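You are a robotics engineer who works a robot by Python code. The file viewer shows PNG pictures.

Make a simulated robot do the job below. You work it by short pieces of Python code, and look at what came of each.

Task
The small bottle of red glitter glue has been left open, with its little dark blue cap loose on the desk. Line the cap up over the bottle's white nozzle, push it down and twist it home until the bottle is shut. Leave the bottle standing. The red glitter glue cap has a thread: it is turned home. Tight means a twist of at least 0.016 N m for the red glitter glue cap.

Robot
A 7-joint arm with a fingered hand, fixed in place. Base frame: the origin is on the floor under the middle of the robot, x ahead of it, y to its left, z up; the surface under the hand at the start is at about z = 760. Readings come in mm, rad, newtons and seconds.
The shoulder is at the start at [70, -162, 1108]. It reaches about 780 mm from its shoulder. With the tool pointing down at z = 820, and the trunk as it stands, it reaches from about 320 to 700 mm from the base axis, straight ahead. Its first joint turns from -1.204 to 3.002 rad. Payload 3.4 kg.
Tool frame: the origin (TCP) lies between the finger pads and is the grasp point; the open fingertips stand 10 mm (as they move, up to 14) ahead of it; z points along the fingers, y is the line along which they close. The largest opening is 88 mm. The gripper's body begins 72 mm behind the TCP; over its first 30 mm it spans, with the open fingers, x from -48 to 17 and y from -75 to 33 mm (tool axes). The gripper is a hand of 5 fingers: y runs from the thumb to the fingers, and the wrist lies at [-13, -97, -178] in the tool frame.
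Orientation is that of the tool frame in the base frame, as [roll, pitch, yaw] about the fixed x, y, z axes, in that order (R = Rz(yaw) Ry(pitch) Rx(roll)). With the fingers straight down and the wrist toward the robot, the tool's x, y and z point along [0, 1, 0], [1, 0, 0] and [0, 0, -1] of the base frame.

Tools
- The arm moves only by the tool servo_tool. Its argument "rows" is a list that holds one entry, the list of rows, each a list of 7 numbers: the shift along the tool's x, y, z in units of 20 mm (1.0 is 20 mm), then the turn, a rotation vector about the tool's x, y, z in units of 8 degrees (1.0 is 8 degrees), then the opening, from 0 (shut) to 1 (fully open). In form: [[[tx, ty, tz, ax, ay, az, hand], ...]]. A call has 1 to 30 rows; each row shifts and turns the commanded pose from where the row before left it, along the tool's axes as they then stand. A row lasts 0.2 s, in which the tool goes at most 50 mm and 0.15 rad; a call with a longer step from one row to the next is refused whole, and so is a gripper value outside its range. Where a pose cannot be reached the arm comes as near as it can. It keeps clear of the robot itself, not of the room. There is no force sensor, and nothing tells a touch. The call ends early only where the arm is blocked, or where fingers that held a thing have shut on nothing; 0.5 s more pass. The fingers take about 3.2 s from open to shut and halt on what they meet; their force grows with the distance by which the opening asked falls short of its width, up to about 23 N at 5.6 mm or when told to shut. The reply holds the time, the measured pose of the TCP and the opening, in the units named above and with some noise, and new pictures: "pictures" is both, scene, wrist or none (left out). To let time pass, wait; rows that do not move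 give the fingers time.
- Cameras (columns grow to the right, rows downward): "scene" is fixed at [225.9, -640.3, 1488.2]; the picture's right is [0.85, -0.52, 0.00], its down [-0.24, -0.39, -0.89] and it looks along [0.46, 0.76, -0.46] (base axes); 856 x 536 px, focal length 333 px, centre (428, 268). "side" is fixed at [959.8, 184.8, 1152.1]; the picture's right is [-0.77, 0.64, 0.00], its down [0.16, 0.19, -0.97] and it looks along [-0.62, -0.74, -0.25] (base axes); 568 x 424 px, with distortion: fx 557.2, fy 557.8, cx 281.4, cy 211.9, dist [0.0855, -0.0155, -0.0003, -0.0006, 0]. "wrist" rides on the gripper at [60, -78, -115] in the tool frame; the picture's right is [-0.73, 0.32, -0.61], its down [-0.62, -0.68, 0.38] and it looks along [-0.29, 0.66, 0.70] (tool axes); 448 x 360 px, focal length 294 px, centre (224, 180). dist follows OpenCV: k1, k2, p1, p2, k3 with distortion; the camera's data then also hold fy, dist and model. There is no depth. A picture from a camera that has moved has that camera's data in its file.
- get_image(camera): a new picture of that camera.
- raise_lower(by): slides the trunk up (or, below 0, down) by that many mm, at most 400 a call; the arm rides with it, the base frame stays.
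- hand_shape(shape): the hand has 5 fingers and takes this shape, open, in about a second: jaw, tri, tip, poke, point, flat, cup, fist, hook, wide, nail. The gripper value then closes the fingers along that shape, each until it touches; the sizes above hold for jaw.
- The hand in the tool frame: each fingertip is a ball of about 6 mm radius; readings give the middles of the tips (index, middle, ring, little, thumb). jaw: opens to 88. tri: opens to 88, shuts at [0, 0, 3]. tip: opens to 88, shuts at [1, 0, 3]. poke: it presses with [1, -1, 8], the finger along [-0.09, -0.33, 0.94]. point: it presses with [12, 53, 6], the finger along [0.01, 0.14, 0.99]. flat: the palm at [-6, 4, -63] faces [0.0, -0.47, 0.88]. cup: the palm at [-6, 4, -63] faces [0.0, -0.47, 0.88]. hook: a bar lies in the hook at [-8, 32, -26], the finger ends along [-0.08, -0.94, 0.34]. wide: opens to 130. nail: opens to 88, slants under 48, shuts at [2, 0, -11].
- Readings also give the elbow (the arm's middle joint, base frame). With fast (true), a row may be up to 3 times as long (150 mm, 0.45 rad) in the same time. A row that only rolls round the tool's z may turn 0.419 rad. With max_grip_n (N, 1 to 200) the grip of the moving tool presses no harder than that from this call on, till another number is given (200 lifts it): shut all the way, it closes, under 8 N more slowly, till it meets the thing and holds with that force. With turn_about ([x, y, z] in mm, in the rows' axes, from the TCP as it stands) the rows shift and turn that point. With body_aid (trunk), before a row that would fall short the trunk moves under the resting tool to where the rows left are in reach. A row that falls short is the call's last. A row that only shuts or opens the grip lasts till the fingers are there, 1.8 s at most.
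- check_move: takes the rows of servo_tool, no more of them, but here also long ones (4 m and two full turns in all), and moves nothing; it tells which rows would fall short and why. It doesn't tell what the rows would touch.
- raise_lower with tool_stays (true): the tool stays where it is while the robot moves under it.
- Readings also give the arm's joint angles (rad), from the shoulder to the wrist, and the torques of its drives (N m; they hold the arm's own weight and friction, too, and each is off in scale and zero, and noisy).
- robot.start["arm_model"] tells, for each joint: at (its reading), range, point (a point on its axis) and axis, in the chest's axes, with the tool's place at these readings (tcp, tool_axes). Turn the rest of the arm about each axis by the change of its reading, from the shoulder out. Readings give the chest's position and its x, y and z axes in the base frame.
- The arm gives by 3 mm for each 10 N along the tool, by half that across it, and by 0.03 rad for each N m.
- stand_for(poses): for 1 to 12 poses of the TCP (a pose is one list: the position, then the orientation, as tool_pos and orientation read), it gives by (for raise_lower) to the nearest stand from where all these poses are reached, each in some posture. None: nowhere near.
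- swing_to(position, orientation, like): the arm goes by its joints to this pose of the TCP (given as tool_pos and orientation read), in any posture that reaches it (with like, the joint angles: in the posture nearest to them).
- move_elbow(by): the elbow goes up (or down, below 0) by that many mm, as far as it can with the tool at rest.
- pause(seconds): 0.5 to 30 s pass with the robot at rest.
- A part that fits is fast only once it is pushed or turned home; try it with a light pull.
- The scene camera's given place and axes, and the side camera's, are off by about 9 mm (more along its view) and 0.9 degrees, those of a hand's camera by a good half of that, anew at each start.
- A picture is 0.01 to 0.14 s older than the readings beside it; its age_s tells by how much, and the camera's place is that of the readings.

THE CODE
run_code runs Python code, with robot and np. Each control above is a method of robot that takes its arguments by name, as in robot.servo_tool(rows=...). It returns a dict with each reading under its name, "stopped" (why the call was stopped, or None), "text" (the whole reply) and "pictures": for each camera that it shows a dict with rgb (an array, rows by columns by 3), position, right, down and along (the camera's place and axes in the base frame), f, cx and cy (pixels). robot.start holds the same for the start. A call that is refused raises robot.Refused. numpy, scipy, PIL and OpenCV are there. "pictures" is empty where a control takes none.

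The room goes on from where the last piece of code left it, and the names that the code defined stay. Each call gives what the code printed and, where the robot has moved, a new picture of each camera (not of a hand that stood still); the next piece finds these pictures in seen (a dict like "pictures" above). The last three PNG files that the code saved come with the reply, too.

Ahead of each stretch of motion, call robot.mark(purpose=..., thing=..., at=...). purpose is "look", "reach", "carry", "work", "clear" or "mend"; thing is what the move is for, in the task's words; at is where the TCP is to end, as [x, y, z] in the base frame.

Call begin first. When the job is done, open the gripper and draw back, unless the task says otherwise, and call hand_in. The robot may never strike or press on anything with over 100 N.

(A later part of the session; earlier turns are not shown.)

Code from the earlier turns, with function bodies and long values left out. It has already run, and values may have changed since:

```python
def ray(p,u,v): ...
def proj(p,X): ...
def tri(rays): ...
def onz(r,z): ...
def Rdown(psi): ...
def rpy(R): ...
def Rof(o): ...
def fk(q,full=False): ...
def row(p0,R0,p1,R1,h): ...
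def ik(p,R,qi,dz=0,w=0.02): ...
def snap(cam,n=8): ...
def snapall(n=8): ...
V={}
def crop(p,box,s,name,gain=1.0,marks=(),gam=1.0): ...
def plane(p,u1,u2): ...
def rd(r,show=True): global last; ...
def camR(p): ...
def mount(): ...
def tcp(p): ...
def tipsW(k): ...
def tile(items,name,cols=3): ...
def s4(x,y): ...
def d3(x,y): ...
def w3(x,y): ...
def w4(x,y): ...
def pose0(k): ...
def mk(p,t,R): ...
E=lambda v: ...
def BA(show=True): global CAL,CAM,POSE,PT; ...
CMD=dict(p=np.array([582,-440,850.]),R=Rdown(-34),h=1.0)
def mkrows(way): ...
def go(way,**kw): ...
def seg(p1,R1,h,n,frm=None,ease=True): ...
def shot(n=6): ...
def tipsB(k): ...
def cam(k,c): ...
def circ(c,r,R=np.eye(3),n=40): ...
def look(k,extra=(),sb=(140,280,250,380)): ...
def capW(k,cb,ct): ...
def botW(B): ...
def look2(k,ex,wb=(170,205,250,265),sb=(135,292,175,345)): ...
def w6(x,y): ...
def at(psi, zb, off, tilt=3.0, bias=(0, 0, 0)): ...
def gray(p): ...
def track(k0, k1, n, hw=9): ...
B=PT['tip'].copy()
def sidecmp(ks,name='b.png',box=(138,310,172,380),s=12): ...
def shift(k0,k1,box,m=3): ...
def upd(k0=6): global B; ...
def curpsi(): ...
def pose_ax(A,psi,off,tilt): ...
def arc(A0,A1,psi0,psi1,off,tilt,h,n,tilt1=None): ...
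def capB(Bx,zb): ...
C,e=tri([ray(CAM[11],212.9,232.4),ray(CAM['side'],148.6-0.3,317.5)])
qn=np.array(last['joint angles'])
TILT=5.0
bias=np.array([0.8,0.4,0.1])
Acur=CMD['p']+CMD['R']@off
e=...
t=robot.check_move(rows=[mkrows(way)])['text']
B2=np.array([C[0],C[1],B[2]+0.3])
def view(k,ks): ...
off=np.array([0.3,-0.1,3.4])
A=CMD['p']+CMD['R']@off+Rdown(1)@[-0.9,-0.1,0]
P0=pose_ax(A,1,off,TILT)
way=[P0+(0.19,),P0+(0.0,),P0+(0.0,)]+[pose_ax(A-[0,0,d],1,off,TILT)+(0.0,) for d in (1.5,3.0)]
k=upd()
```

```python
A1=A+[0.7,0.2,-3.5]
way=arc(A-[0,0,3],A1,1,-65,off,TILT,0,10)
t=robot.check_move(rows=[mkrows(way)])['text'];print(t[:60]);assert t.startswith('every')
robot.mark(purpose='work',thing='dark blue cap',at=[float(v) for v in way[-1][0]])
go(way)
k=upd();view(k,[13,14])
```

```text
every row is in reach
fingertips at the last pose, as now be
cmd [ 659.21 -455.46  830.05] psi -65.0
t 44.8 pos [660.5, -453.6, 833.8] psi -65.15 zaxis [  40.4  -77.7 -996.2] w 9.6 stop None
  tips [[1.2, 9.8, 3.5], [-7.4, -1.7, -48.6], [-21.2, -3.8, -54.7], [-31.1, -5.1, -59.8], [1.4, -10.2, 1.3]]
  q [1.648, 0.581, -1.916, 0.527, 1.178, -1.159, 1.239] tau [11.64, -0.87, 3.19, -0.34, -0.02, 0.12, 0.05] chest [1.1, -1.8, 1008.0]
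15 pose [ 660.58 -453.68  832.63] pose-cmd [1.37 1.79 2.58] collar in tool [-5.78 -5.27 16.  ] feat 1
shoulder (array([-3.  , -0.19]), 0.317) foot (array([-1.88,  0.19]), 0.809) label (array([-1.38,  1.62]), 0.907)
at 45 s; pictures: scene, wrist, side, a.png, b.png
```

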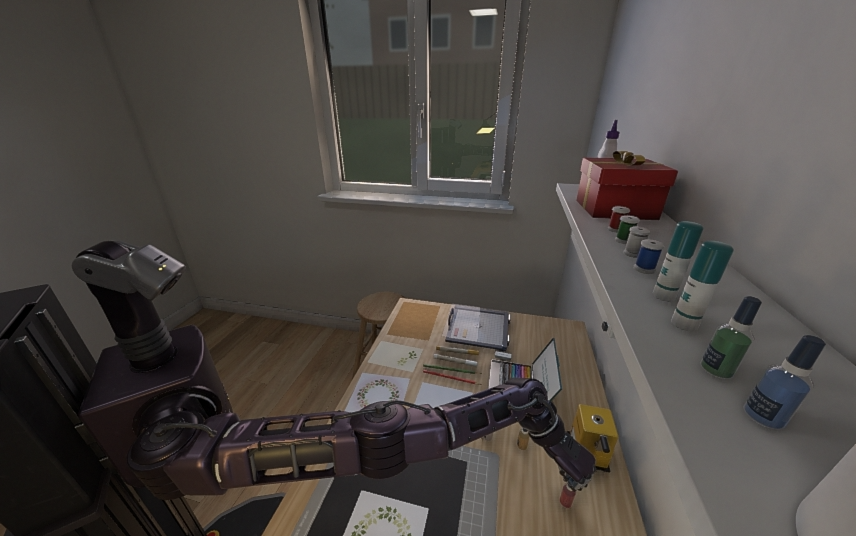

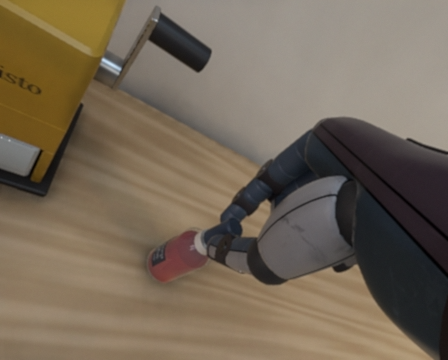

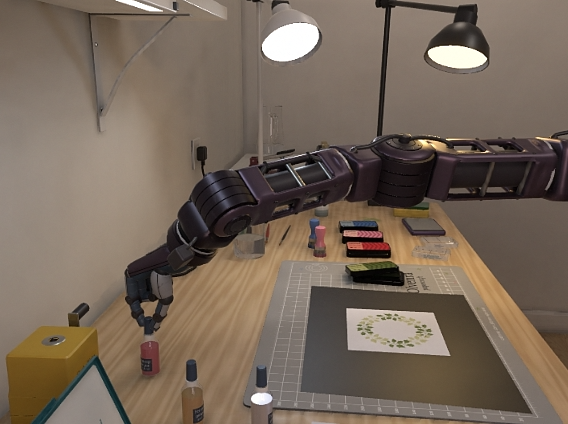

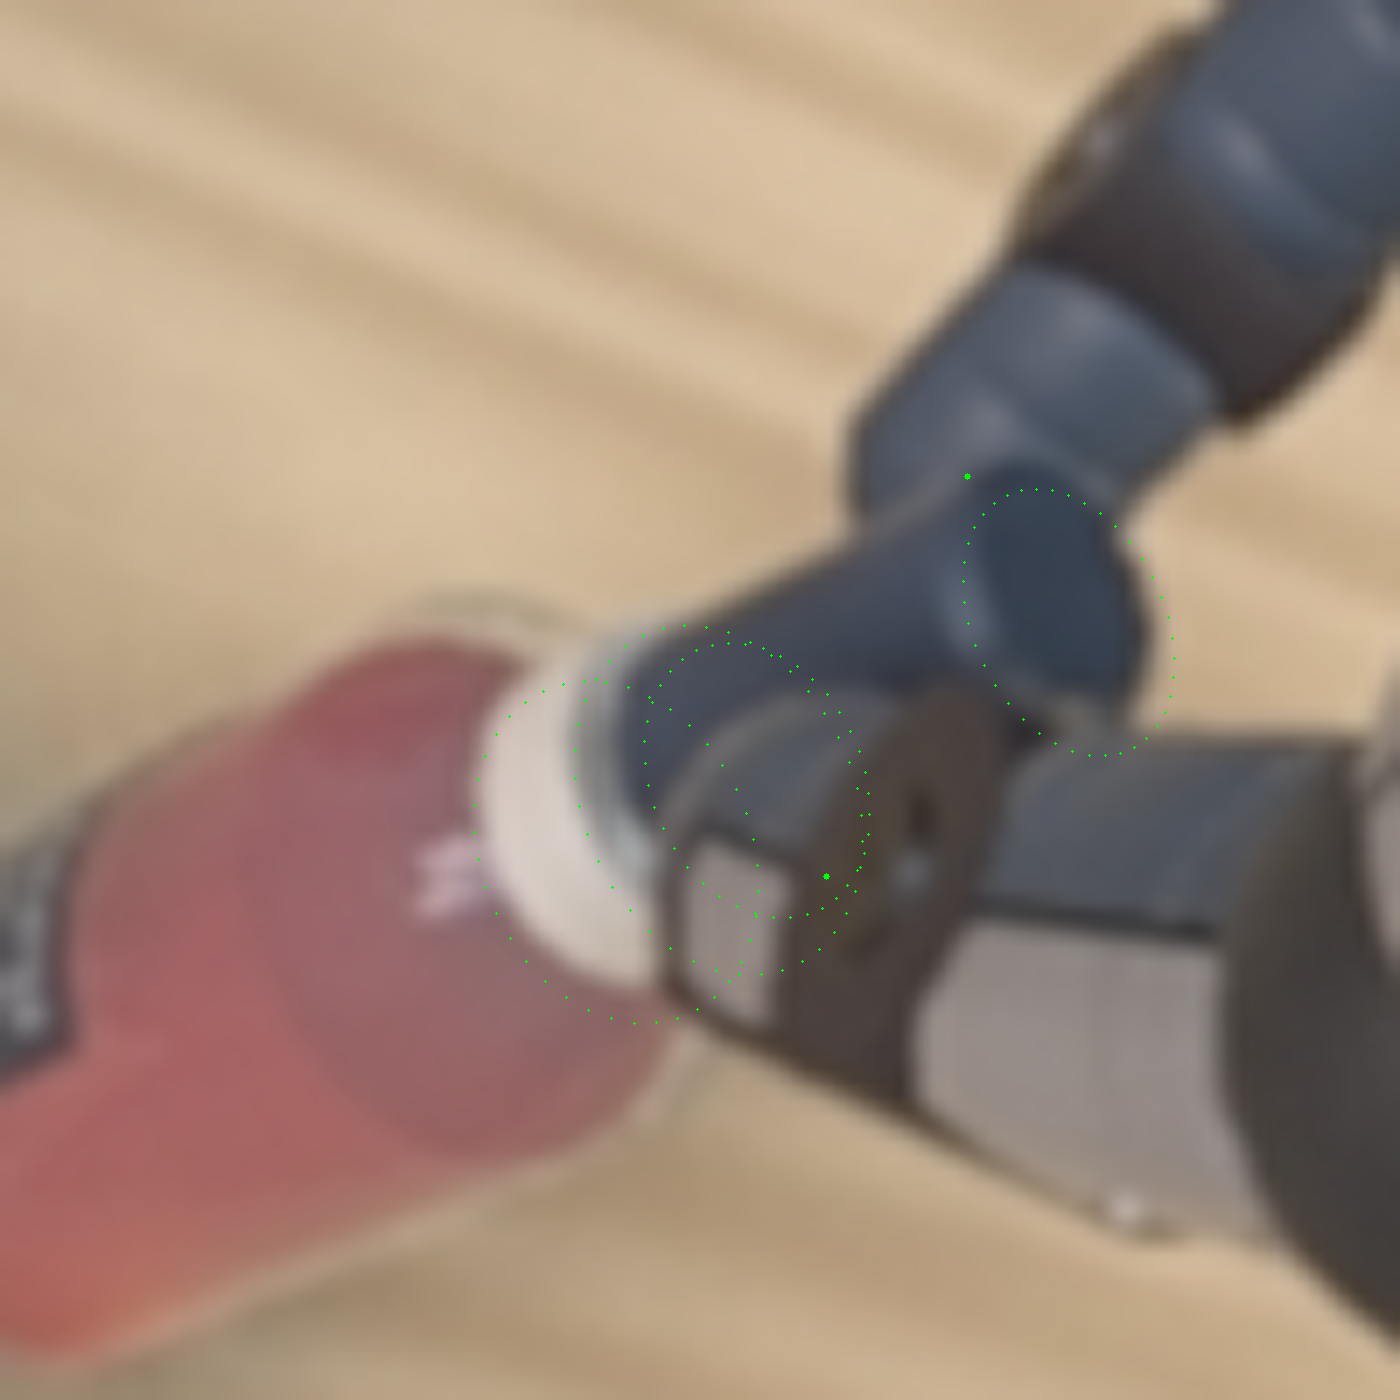

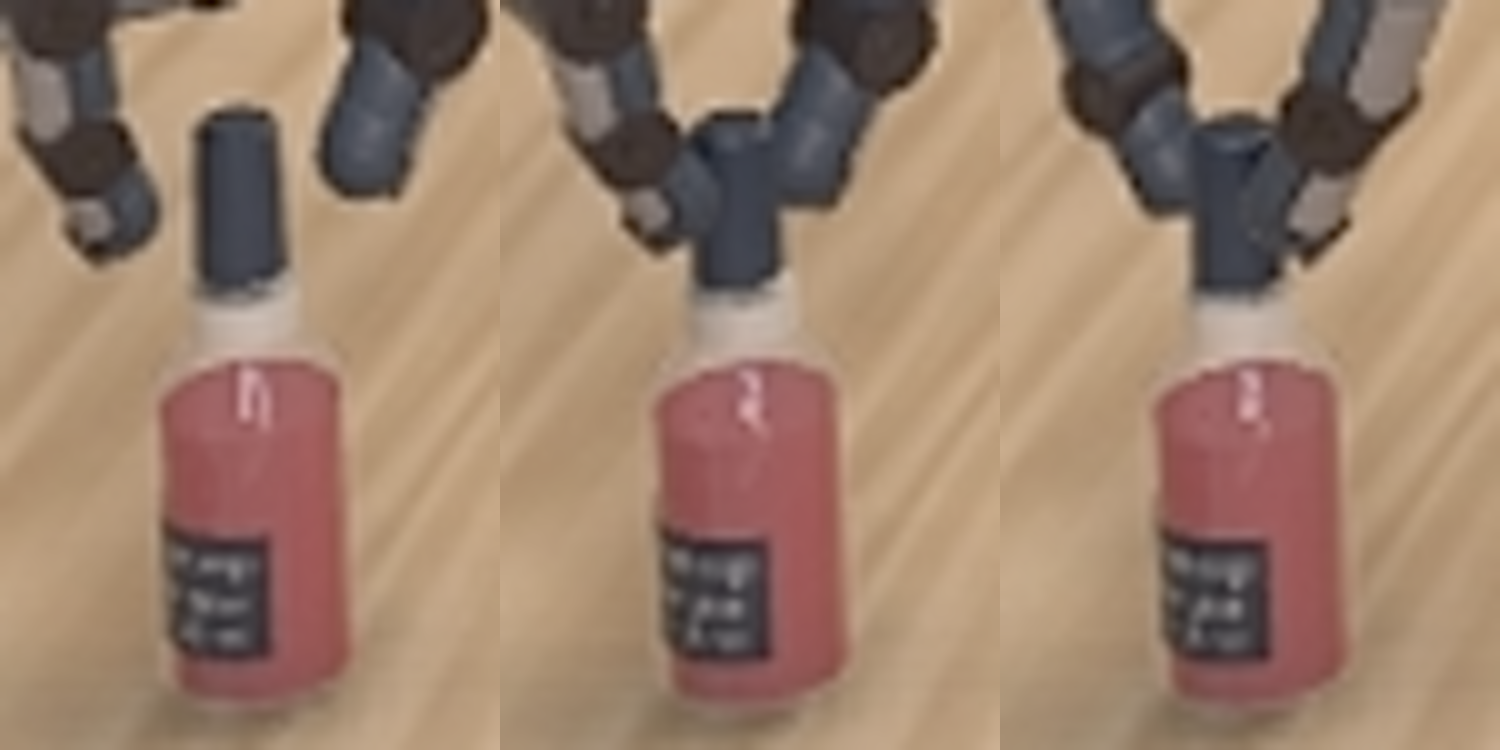

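```python
def windback(Aend,Anew,up=2.0,psi0=-65,psi1=1):
    Au=Aend+[0,0,up];Pu=pose_ax(Au,psi0,off,TILT)
    way=[Pu+(0.0,),Pu+(0.25,)]+arc(Au,Anew,psi0,psi1,off,TILT,0.25,10)
    robot.mark(purpose='reach',thing='dark blue cap',at=[float(v) for v in way[-1][0]])
    go(way)
def sub(k0,k1,box,m=4): return shift(k0,k1,box,m)
def meas(k):
    print('vs13 captop',sub(13,k,(144,313,154,322),2),'shoulder',sub(13,k,(138,339,162,350)),'foot',sub(13,k,(153,366,163,378)),'label',sub(13,k,(148,356,155,373),7))
A=A+[0,0,-0.6]
windback(A1,A)
k=upd();meas(k);view(k,[13,15]);print('cap axis in tool',POSE[k][1].T@([C[0],C[1],830]-POSE[k][0]))
```

```text
cmd [ 658.67 -456.02  832.95] psi 1.0
t 48.4 pos [659.8, -455.5, 833.4] psi 1.16 zaxis [  87.5    0.8 -996.2] w 23.7 stop None
  tips [[0.1, 17.7, 3.1], [-6.6, -4.5, -40.2], [-21.5, -7.1, -46.7], [-30.8, -6.0, -52.5], [0.0, -17.7, 1.8]]
  q [1.538, 0.794, -1.504, 0.492, 1.799, -0.883, -0.424] tau [13.65, 0.06, 4.17, 0.8, 0.17, 0.45, 0.05] chest [0.6, -1.1, 1011.5]
16 pose [ 659.98 -454.47  832.97] pose-cmd [1.31 1.54 0.01] collar in tool [ 2.01 -7.59 16.17] feat 4
shoulder (array([-3.  , -0.25]), 0.304) foot (array([-2.06,  0.31]), 0.798) label (array([-1.44,  1.5 ]), 0.912)
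vs13 captop (array([-0.38,  0.44]), 0.975) shoulder (array([-0.25,  0.19]), 0.926) foot (array([-0.31,  0.  ]), 0.977) label (array([0.  , 0.19]), 0.977)
cap axis in tool [ 0.26 -0.01  2.98]
at 48 s; pictures: scene, wrist, side, a.png, b.png
```

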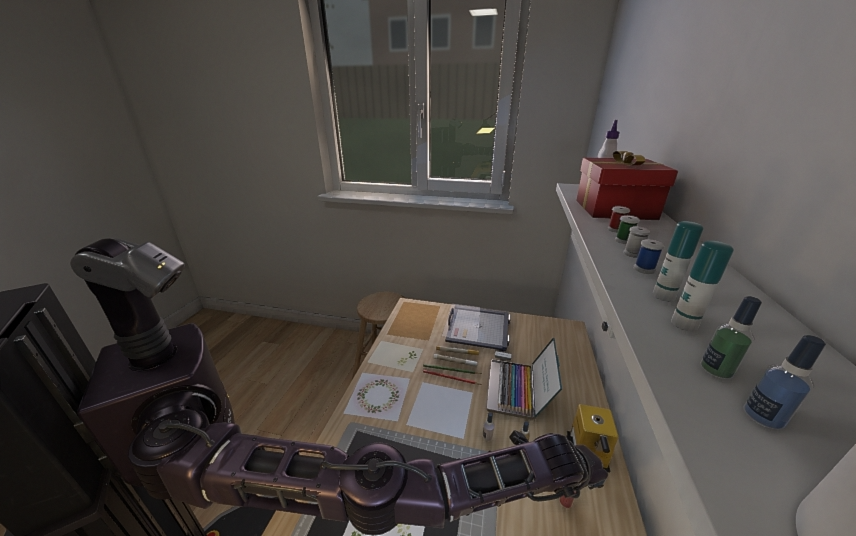

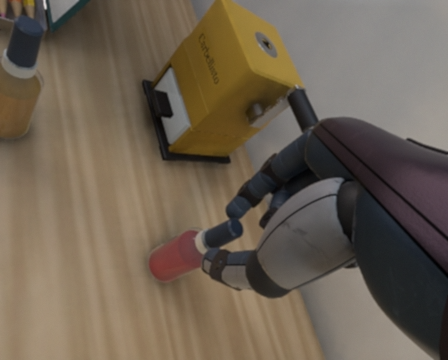

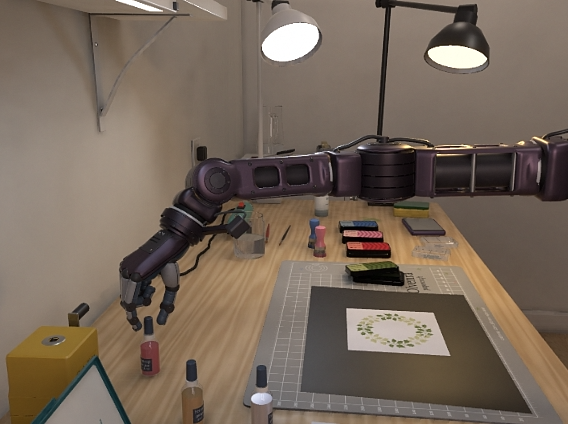

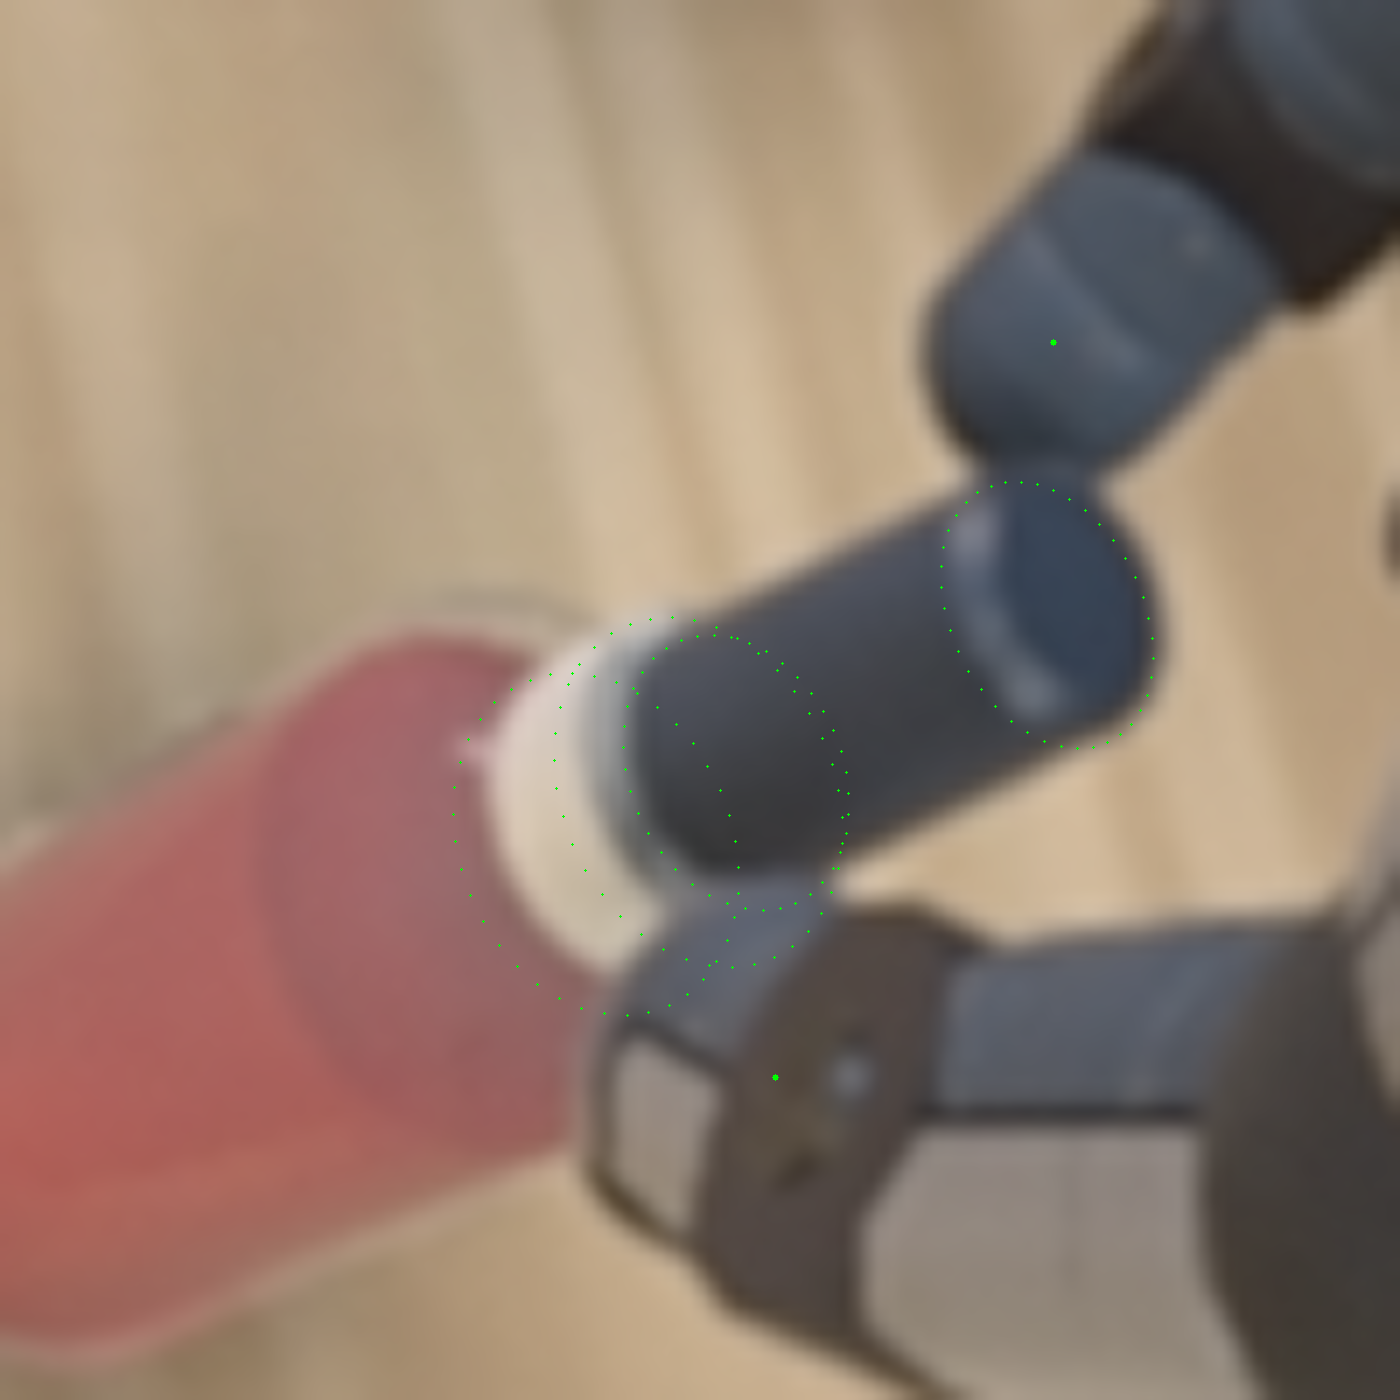

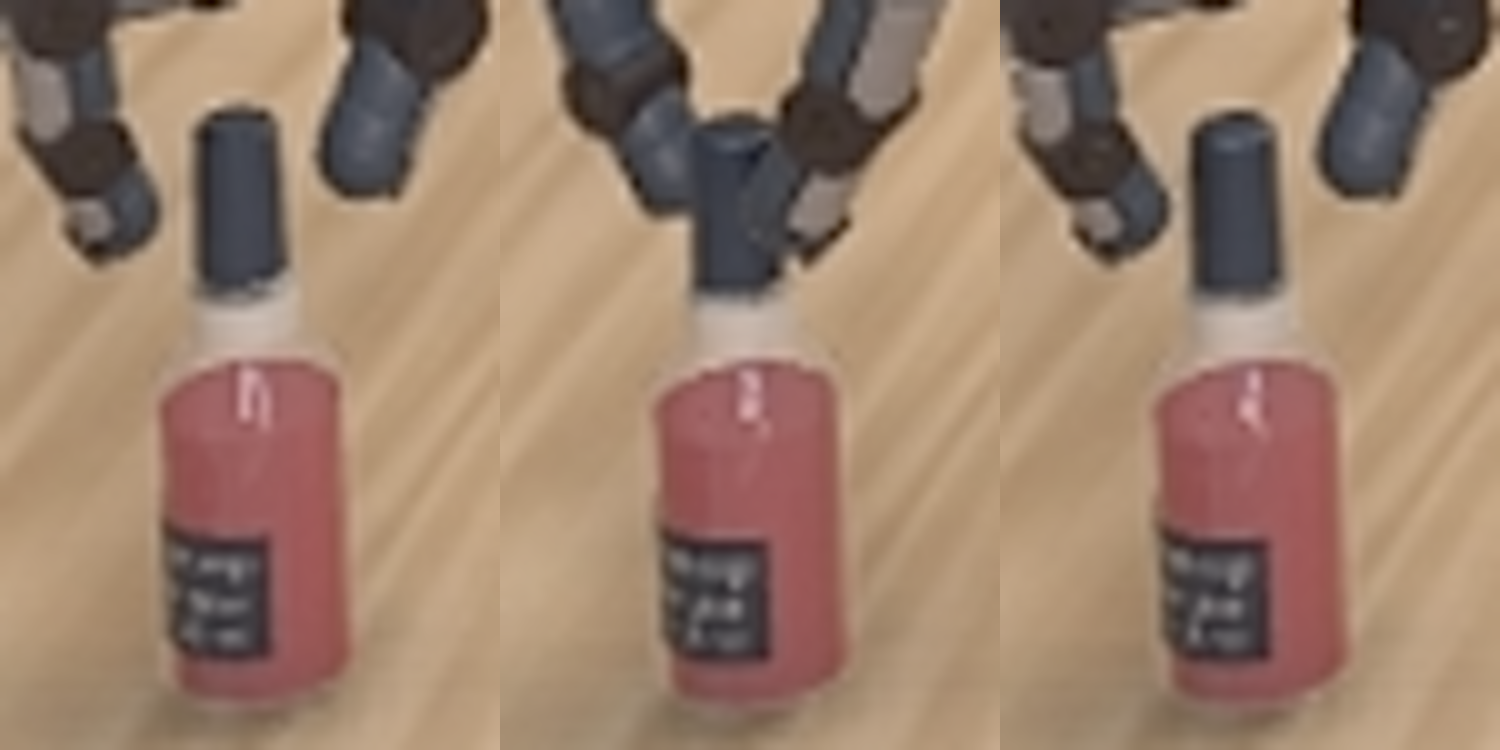

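```python
def stroke(A,press,grip,psi0=1,psi1=-65,n=10):
    P0=pose_ax(A,psi0,off,TILT);A1=A+[0.5,-0.1,-press-0.5]
    way=[P0+(0.0,)]
    if np.linalg.norm(P0[0]-CMD['p'])>1e-6: way=[P0+(0.19,)]+way
    way+=[P0+(0.0,)]+[pose_ax(A-[0,0,d],psi0,off,TILT)+(0.0,) for d in (press/2,press)]+arc(A-[0,0,press],A1,psi0,psi1,off,TILT,0,n)
    robot.mark(purpose='work',thing='dark blue cap',at=[float(v) for v in way[-1][0]])
    go(way,max_grip_n=grip);return A1
A1=stroke(A,3.5,10)
k=upd();meas(k);view(k,[13,16])
```

```text
cmd [ 659.01 -455.76  828.95] psi -65.0
t 52.5 pos [661.2, -455.2, 830.9] psi -64.99 zaxis [  40.3  -74.4 -996.4] w 9.6 stop None
  tips [[1.1, 8.9, 2.9], [-6.5, -2.2, -50.1], [-21.3, -3.3, -54.5], [-31.2, -5.3, -58.7], [-0.1, -9.0, 2.1]]
  q [1.658, 0.579, -1.957, 0.525, 1.216, -1.147, 1.236] tau [12.06, -0.9, 3.79, -0.78, 0.0, -0.02, 0.08] chest [-0.1, -2.0, 1005.3]
17 pose [ 660.88 -454.27  830.8 ] pose-cmd [1.87 1.5  1.85] collar in tool [-5.82 -5.74 14.13] feat 1
shoulder (array([-3.  , -0.25]), 0.355) foot (array([-3.  ,  1.94]), 0.754) label (array([1.62, 1.06]), 0.875)
vs13 captop (array([-0.12,  0.69]), 0.813) shoulder (array([0.  , 0.06]), 0.988) foot (array([ 0.44, -0.06]), 0.832) label (array([ 2.88, -0.25]), 0.969)
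at 52 s; pictures: scene, wrist, side, a.png, b.png
```

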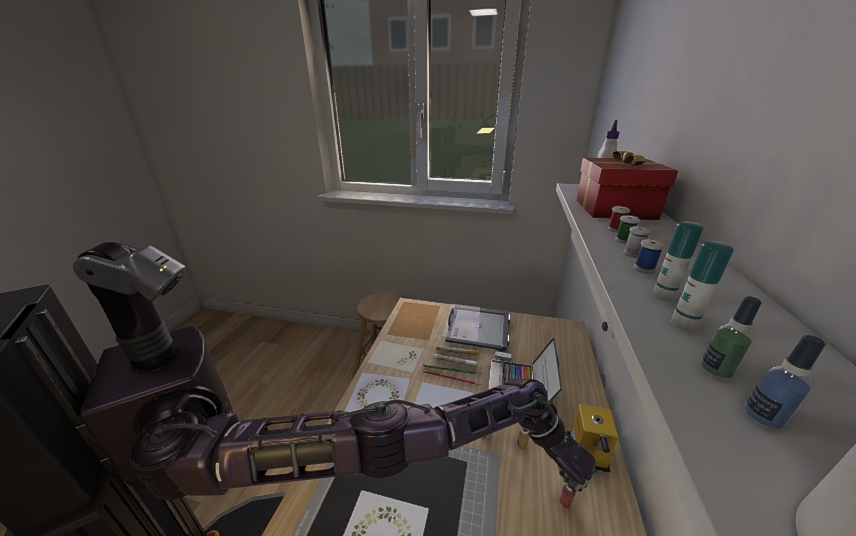

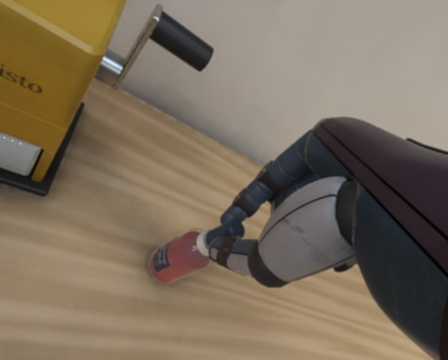

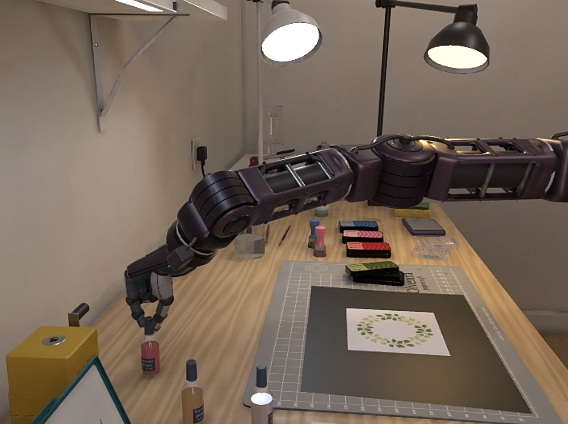

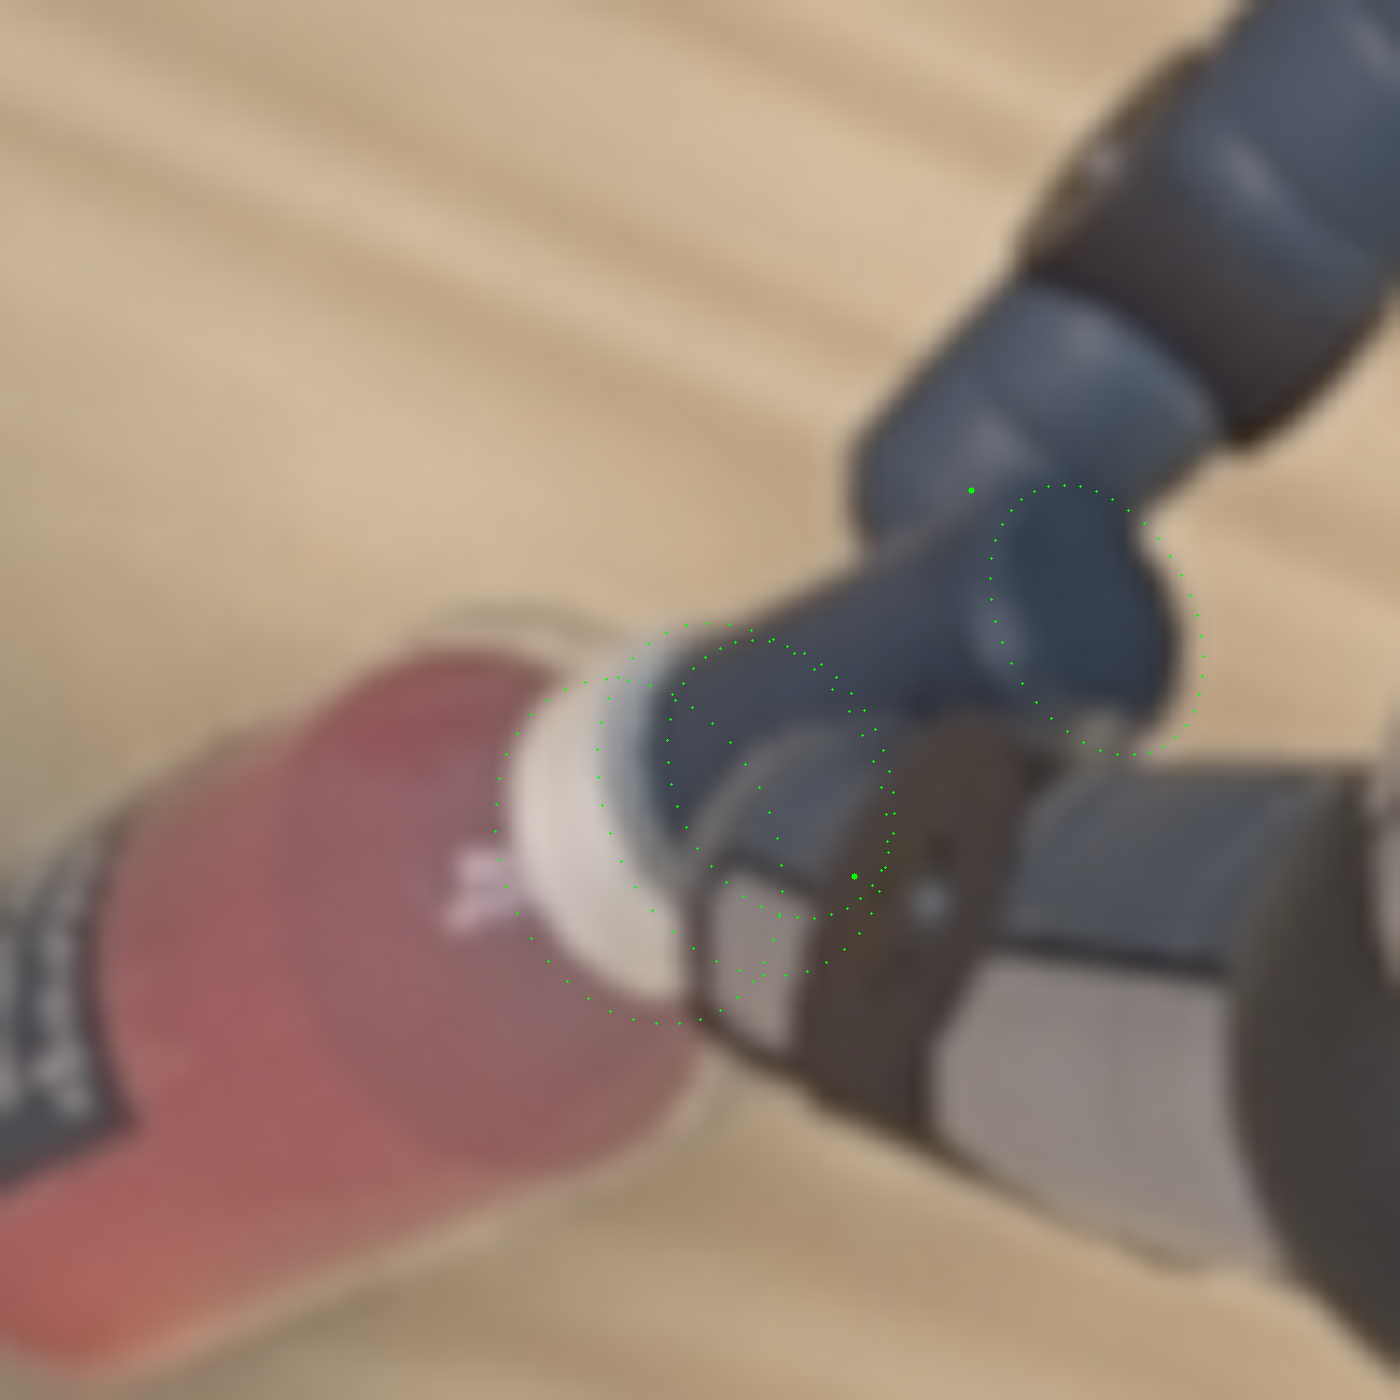

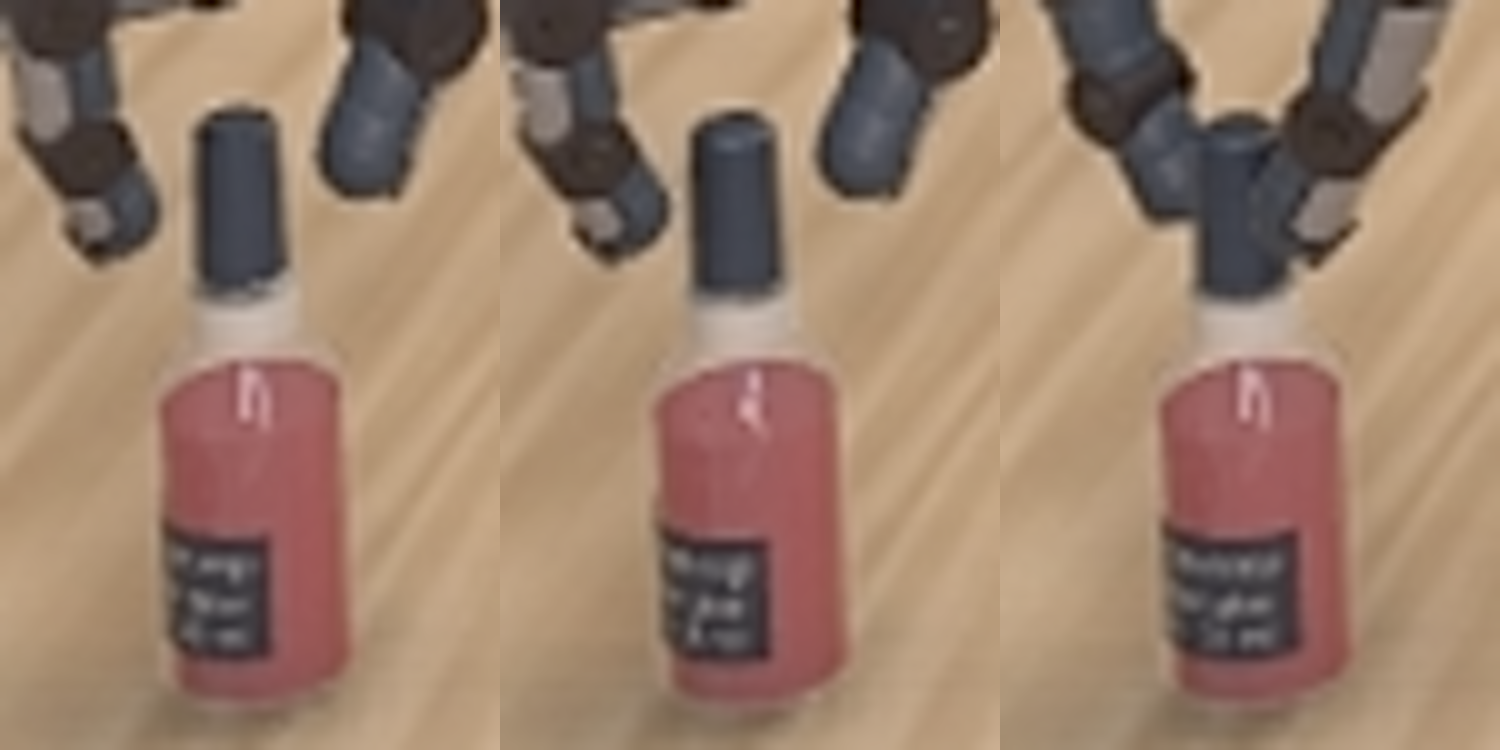

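```python
A=A+[0.1,0.1,-0.3]
windback(A1,A)
k=upd();meas(k);view(k,[16,17]);print('cap axis in tool',POSE[k][1].T@([C[0],C[1],830]-POSE[k][0]))
```

```text
cmd [ 658.77 -455.92  832.65] psi 1.0
t 55.9 pos [660.9, -453.6, 833.1] psi 0.91 zaxis [  87.4    4.4 -996.2] w 21.5 stop None
  tips [[-0.7, 17.2, 3.1], [-7.1, -3.4, -39.9], [-21.4, -6.1, -45.7], [-31.0, -6.9, -51.5], [-0.5, -17.9, 2.9]]
  q [1.552, 0.798, -1.543, 0.499, 1.826, -0.874, -0.414] tau [13.91, 0.69, 3.75, 1.32, 0.2, 0.66, 0.2] chest [1.8, -2.0, 1008.4]
18 pose [ 660.69 -453.91  833.15] pose-cmd [1.91 2.01 0.5 ] collar in tool [ 1.38 -8.37 16.28] feat 4
shoulder (array([-3.  , -0.19]), 0.341) foot (array([-3.  ,  1.38]), 0.79) label (array([1.62, 0.88]), 0.882)
vs13 captop (array([0.06, 0.44]), 0.982) shoulder (array([0., 0.]), 0.996) foot (array([0.38, 0.06]), 0.869) label (array([ 2.88, -0.38]), 0.968)
cap axis in tool [-0.3  -0.74  3.1 ]
at 56 s; pictures: scene, wrist, side, a.png, b.png
```

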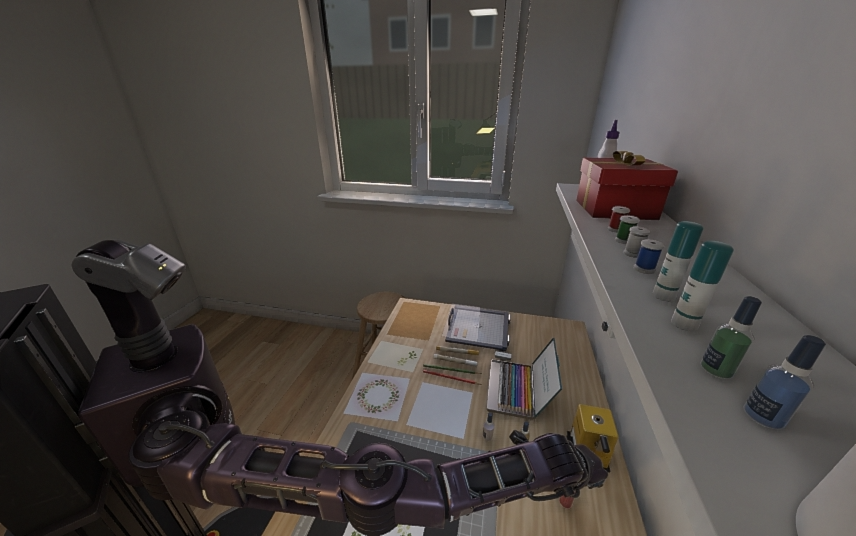

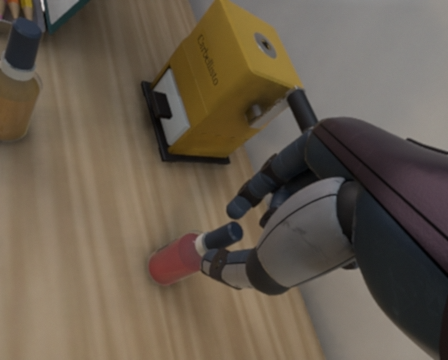

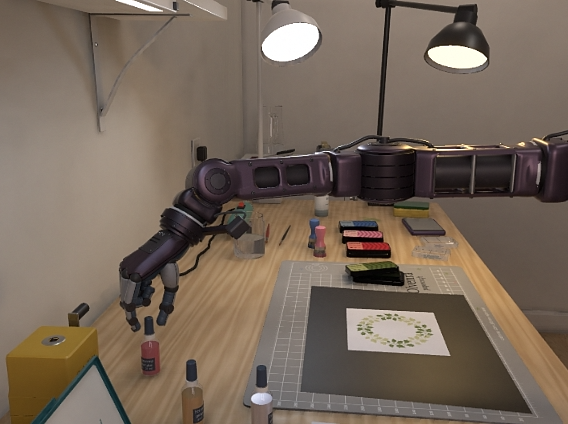

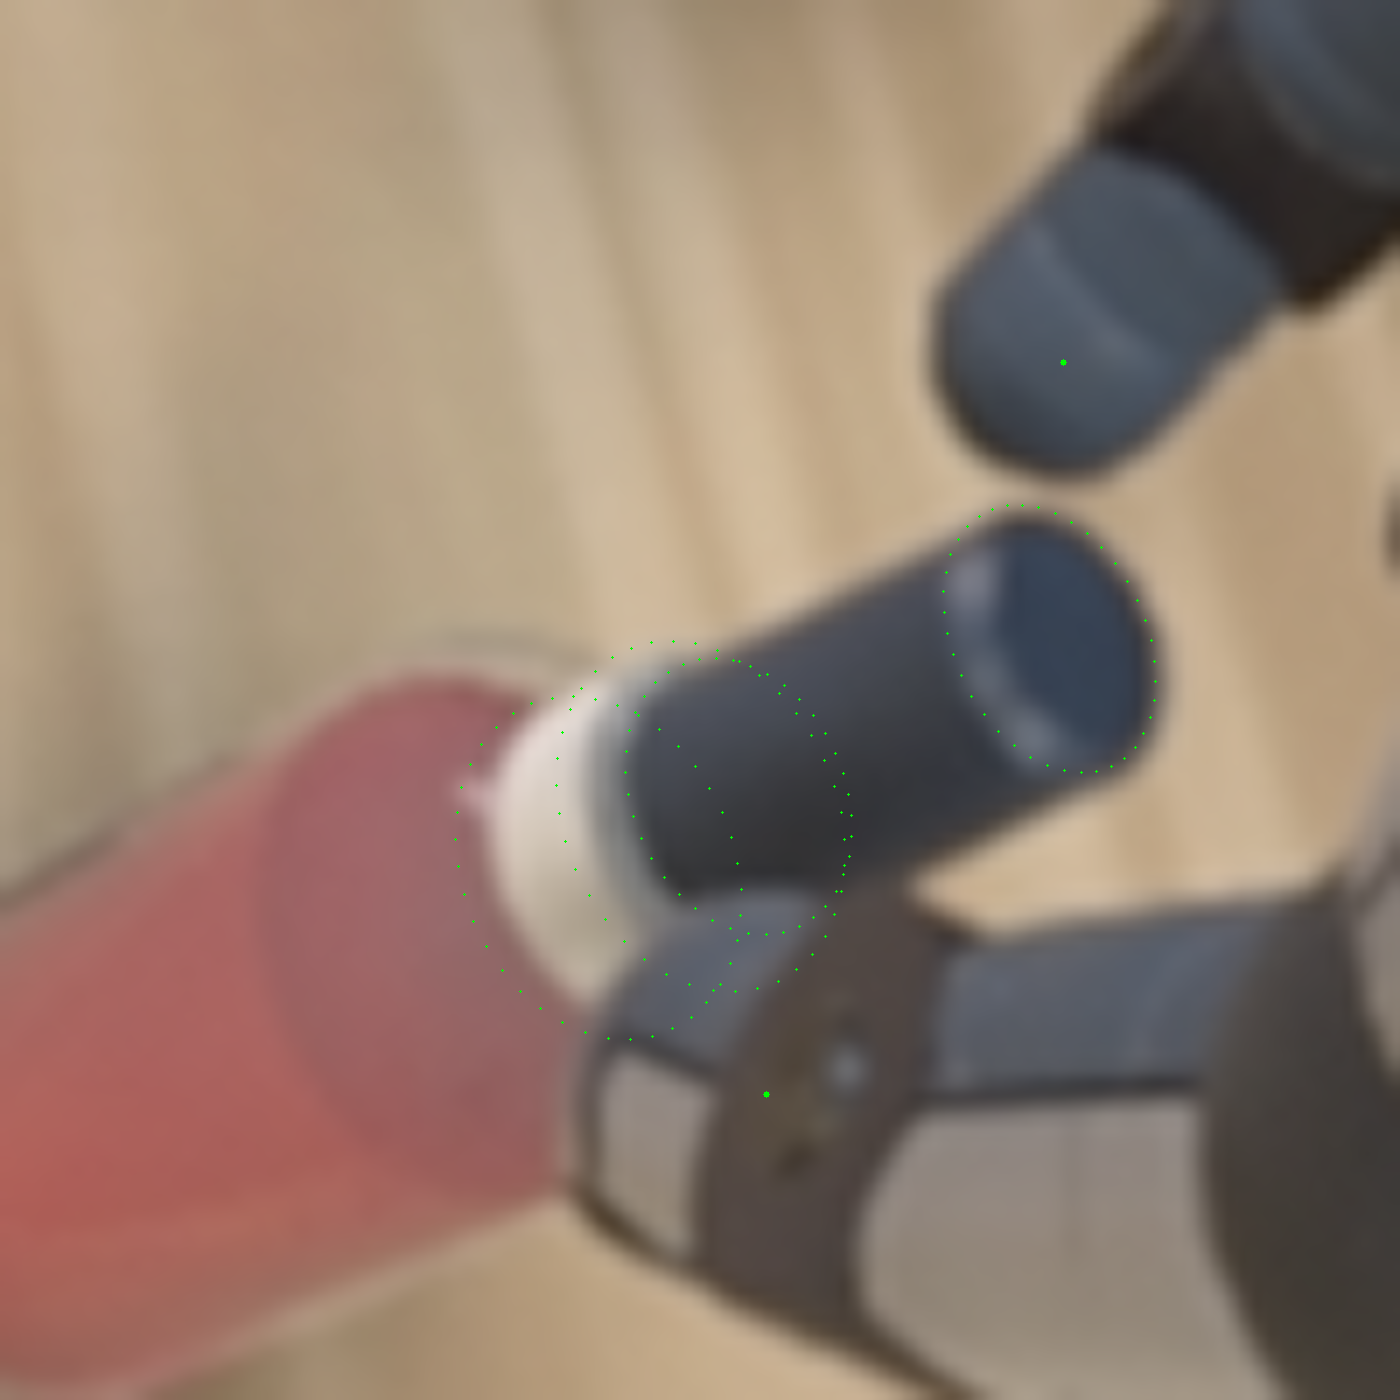

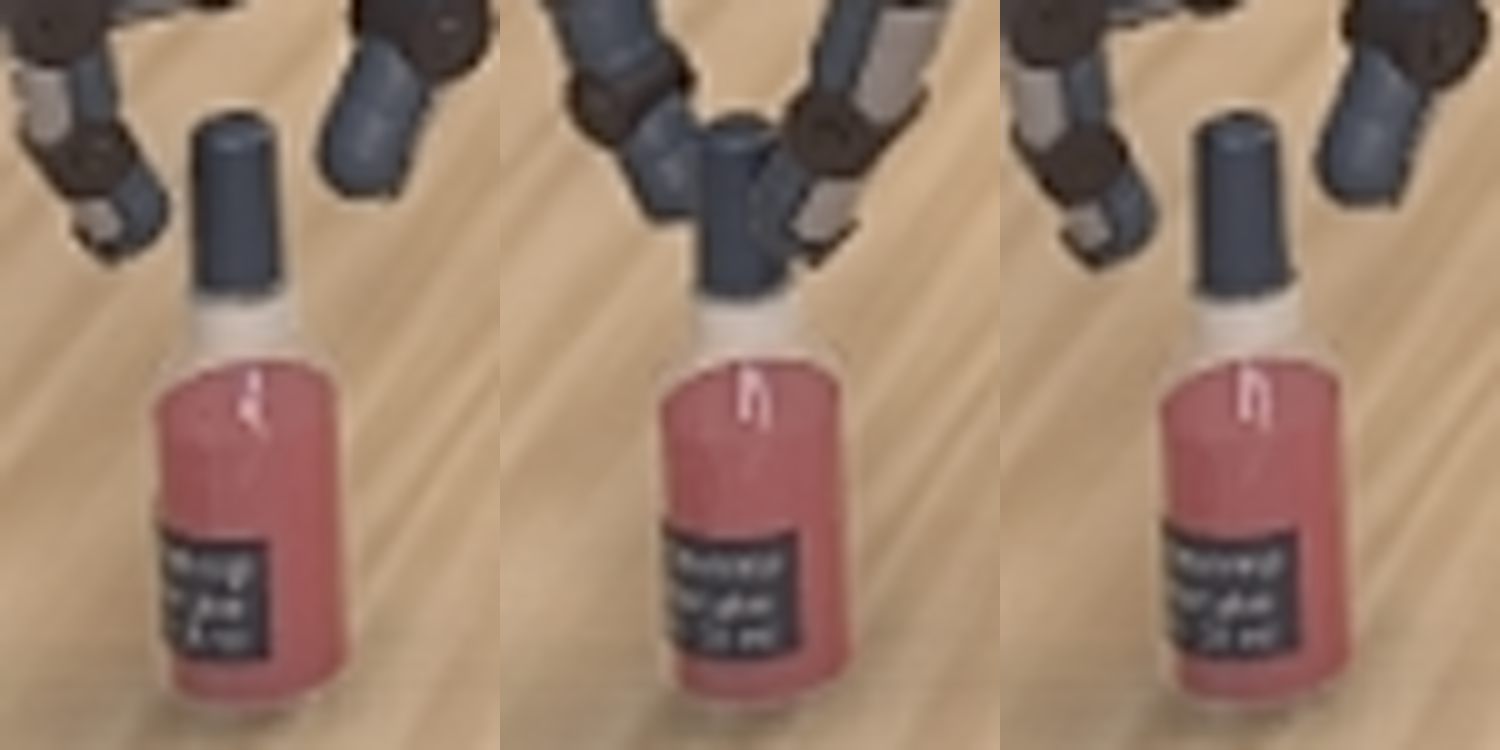

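```python
A=A+Rdown(1)@[-0.6,-0.5,0]
A1=stroke(A,5.0,13)
k=upd();meas(k);view(k,[17,18])
```

```text
cmd [ 658.62 -456.27  827.15] psi -65.0
t 59.8 pos [660.0, -455.4, 828.2] psi -64.63 zaxis [  37.2  -73.7 -996.6] w 12.2 stop None
  tips [[4.1, 8.3, 2.5], [-6.0, -1.8, -48.4], [-21.8, -4.3, -55.3], [-31.0, -5.9, -58.7], [1.5, -8.0, 0.9]]
  q [1.641, 0.588, -1.927, 0.534, 1.19, -1.143, 1.241] tau [10.96, -0.17, 2.9, -0.95, -0.08, -0.2, 0.13] chest [1.4, -1.1, 1012.0]
19 pose [ 660.25 -454.59  828.92] pose-cmd [1.63 1.69 1.77] collar in tool [-5.04 -5.61 12.28] feat 1
shoulder (array([-3.  , -0.56]), 0.29) foot (array([-3. ,  2.5]), 0.77) label (array([0.44, 0.62]), 0.877)
vs13 captop (array([-0.12,  0.  ]), 0.83) shoulder (array([-0.12, -0.06]), 0.945) foot (array([0.19, 0.06]), 0.862) label (array([ 1.88, -0.75]), 0.964)
at 60 s; pictures: scene, wrist, side, a.png, b.png
```

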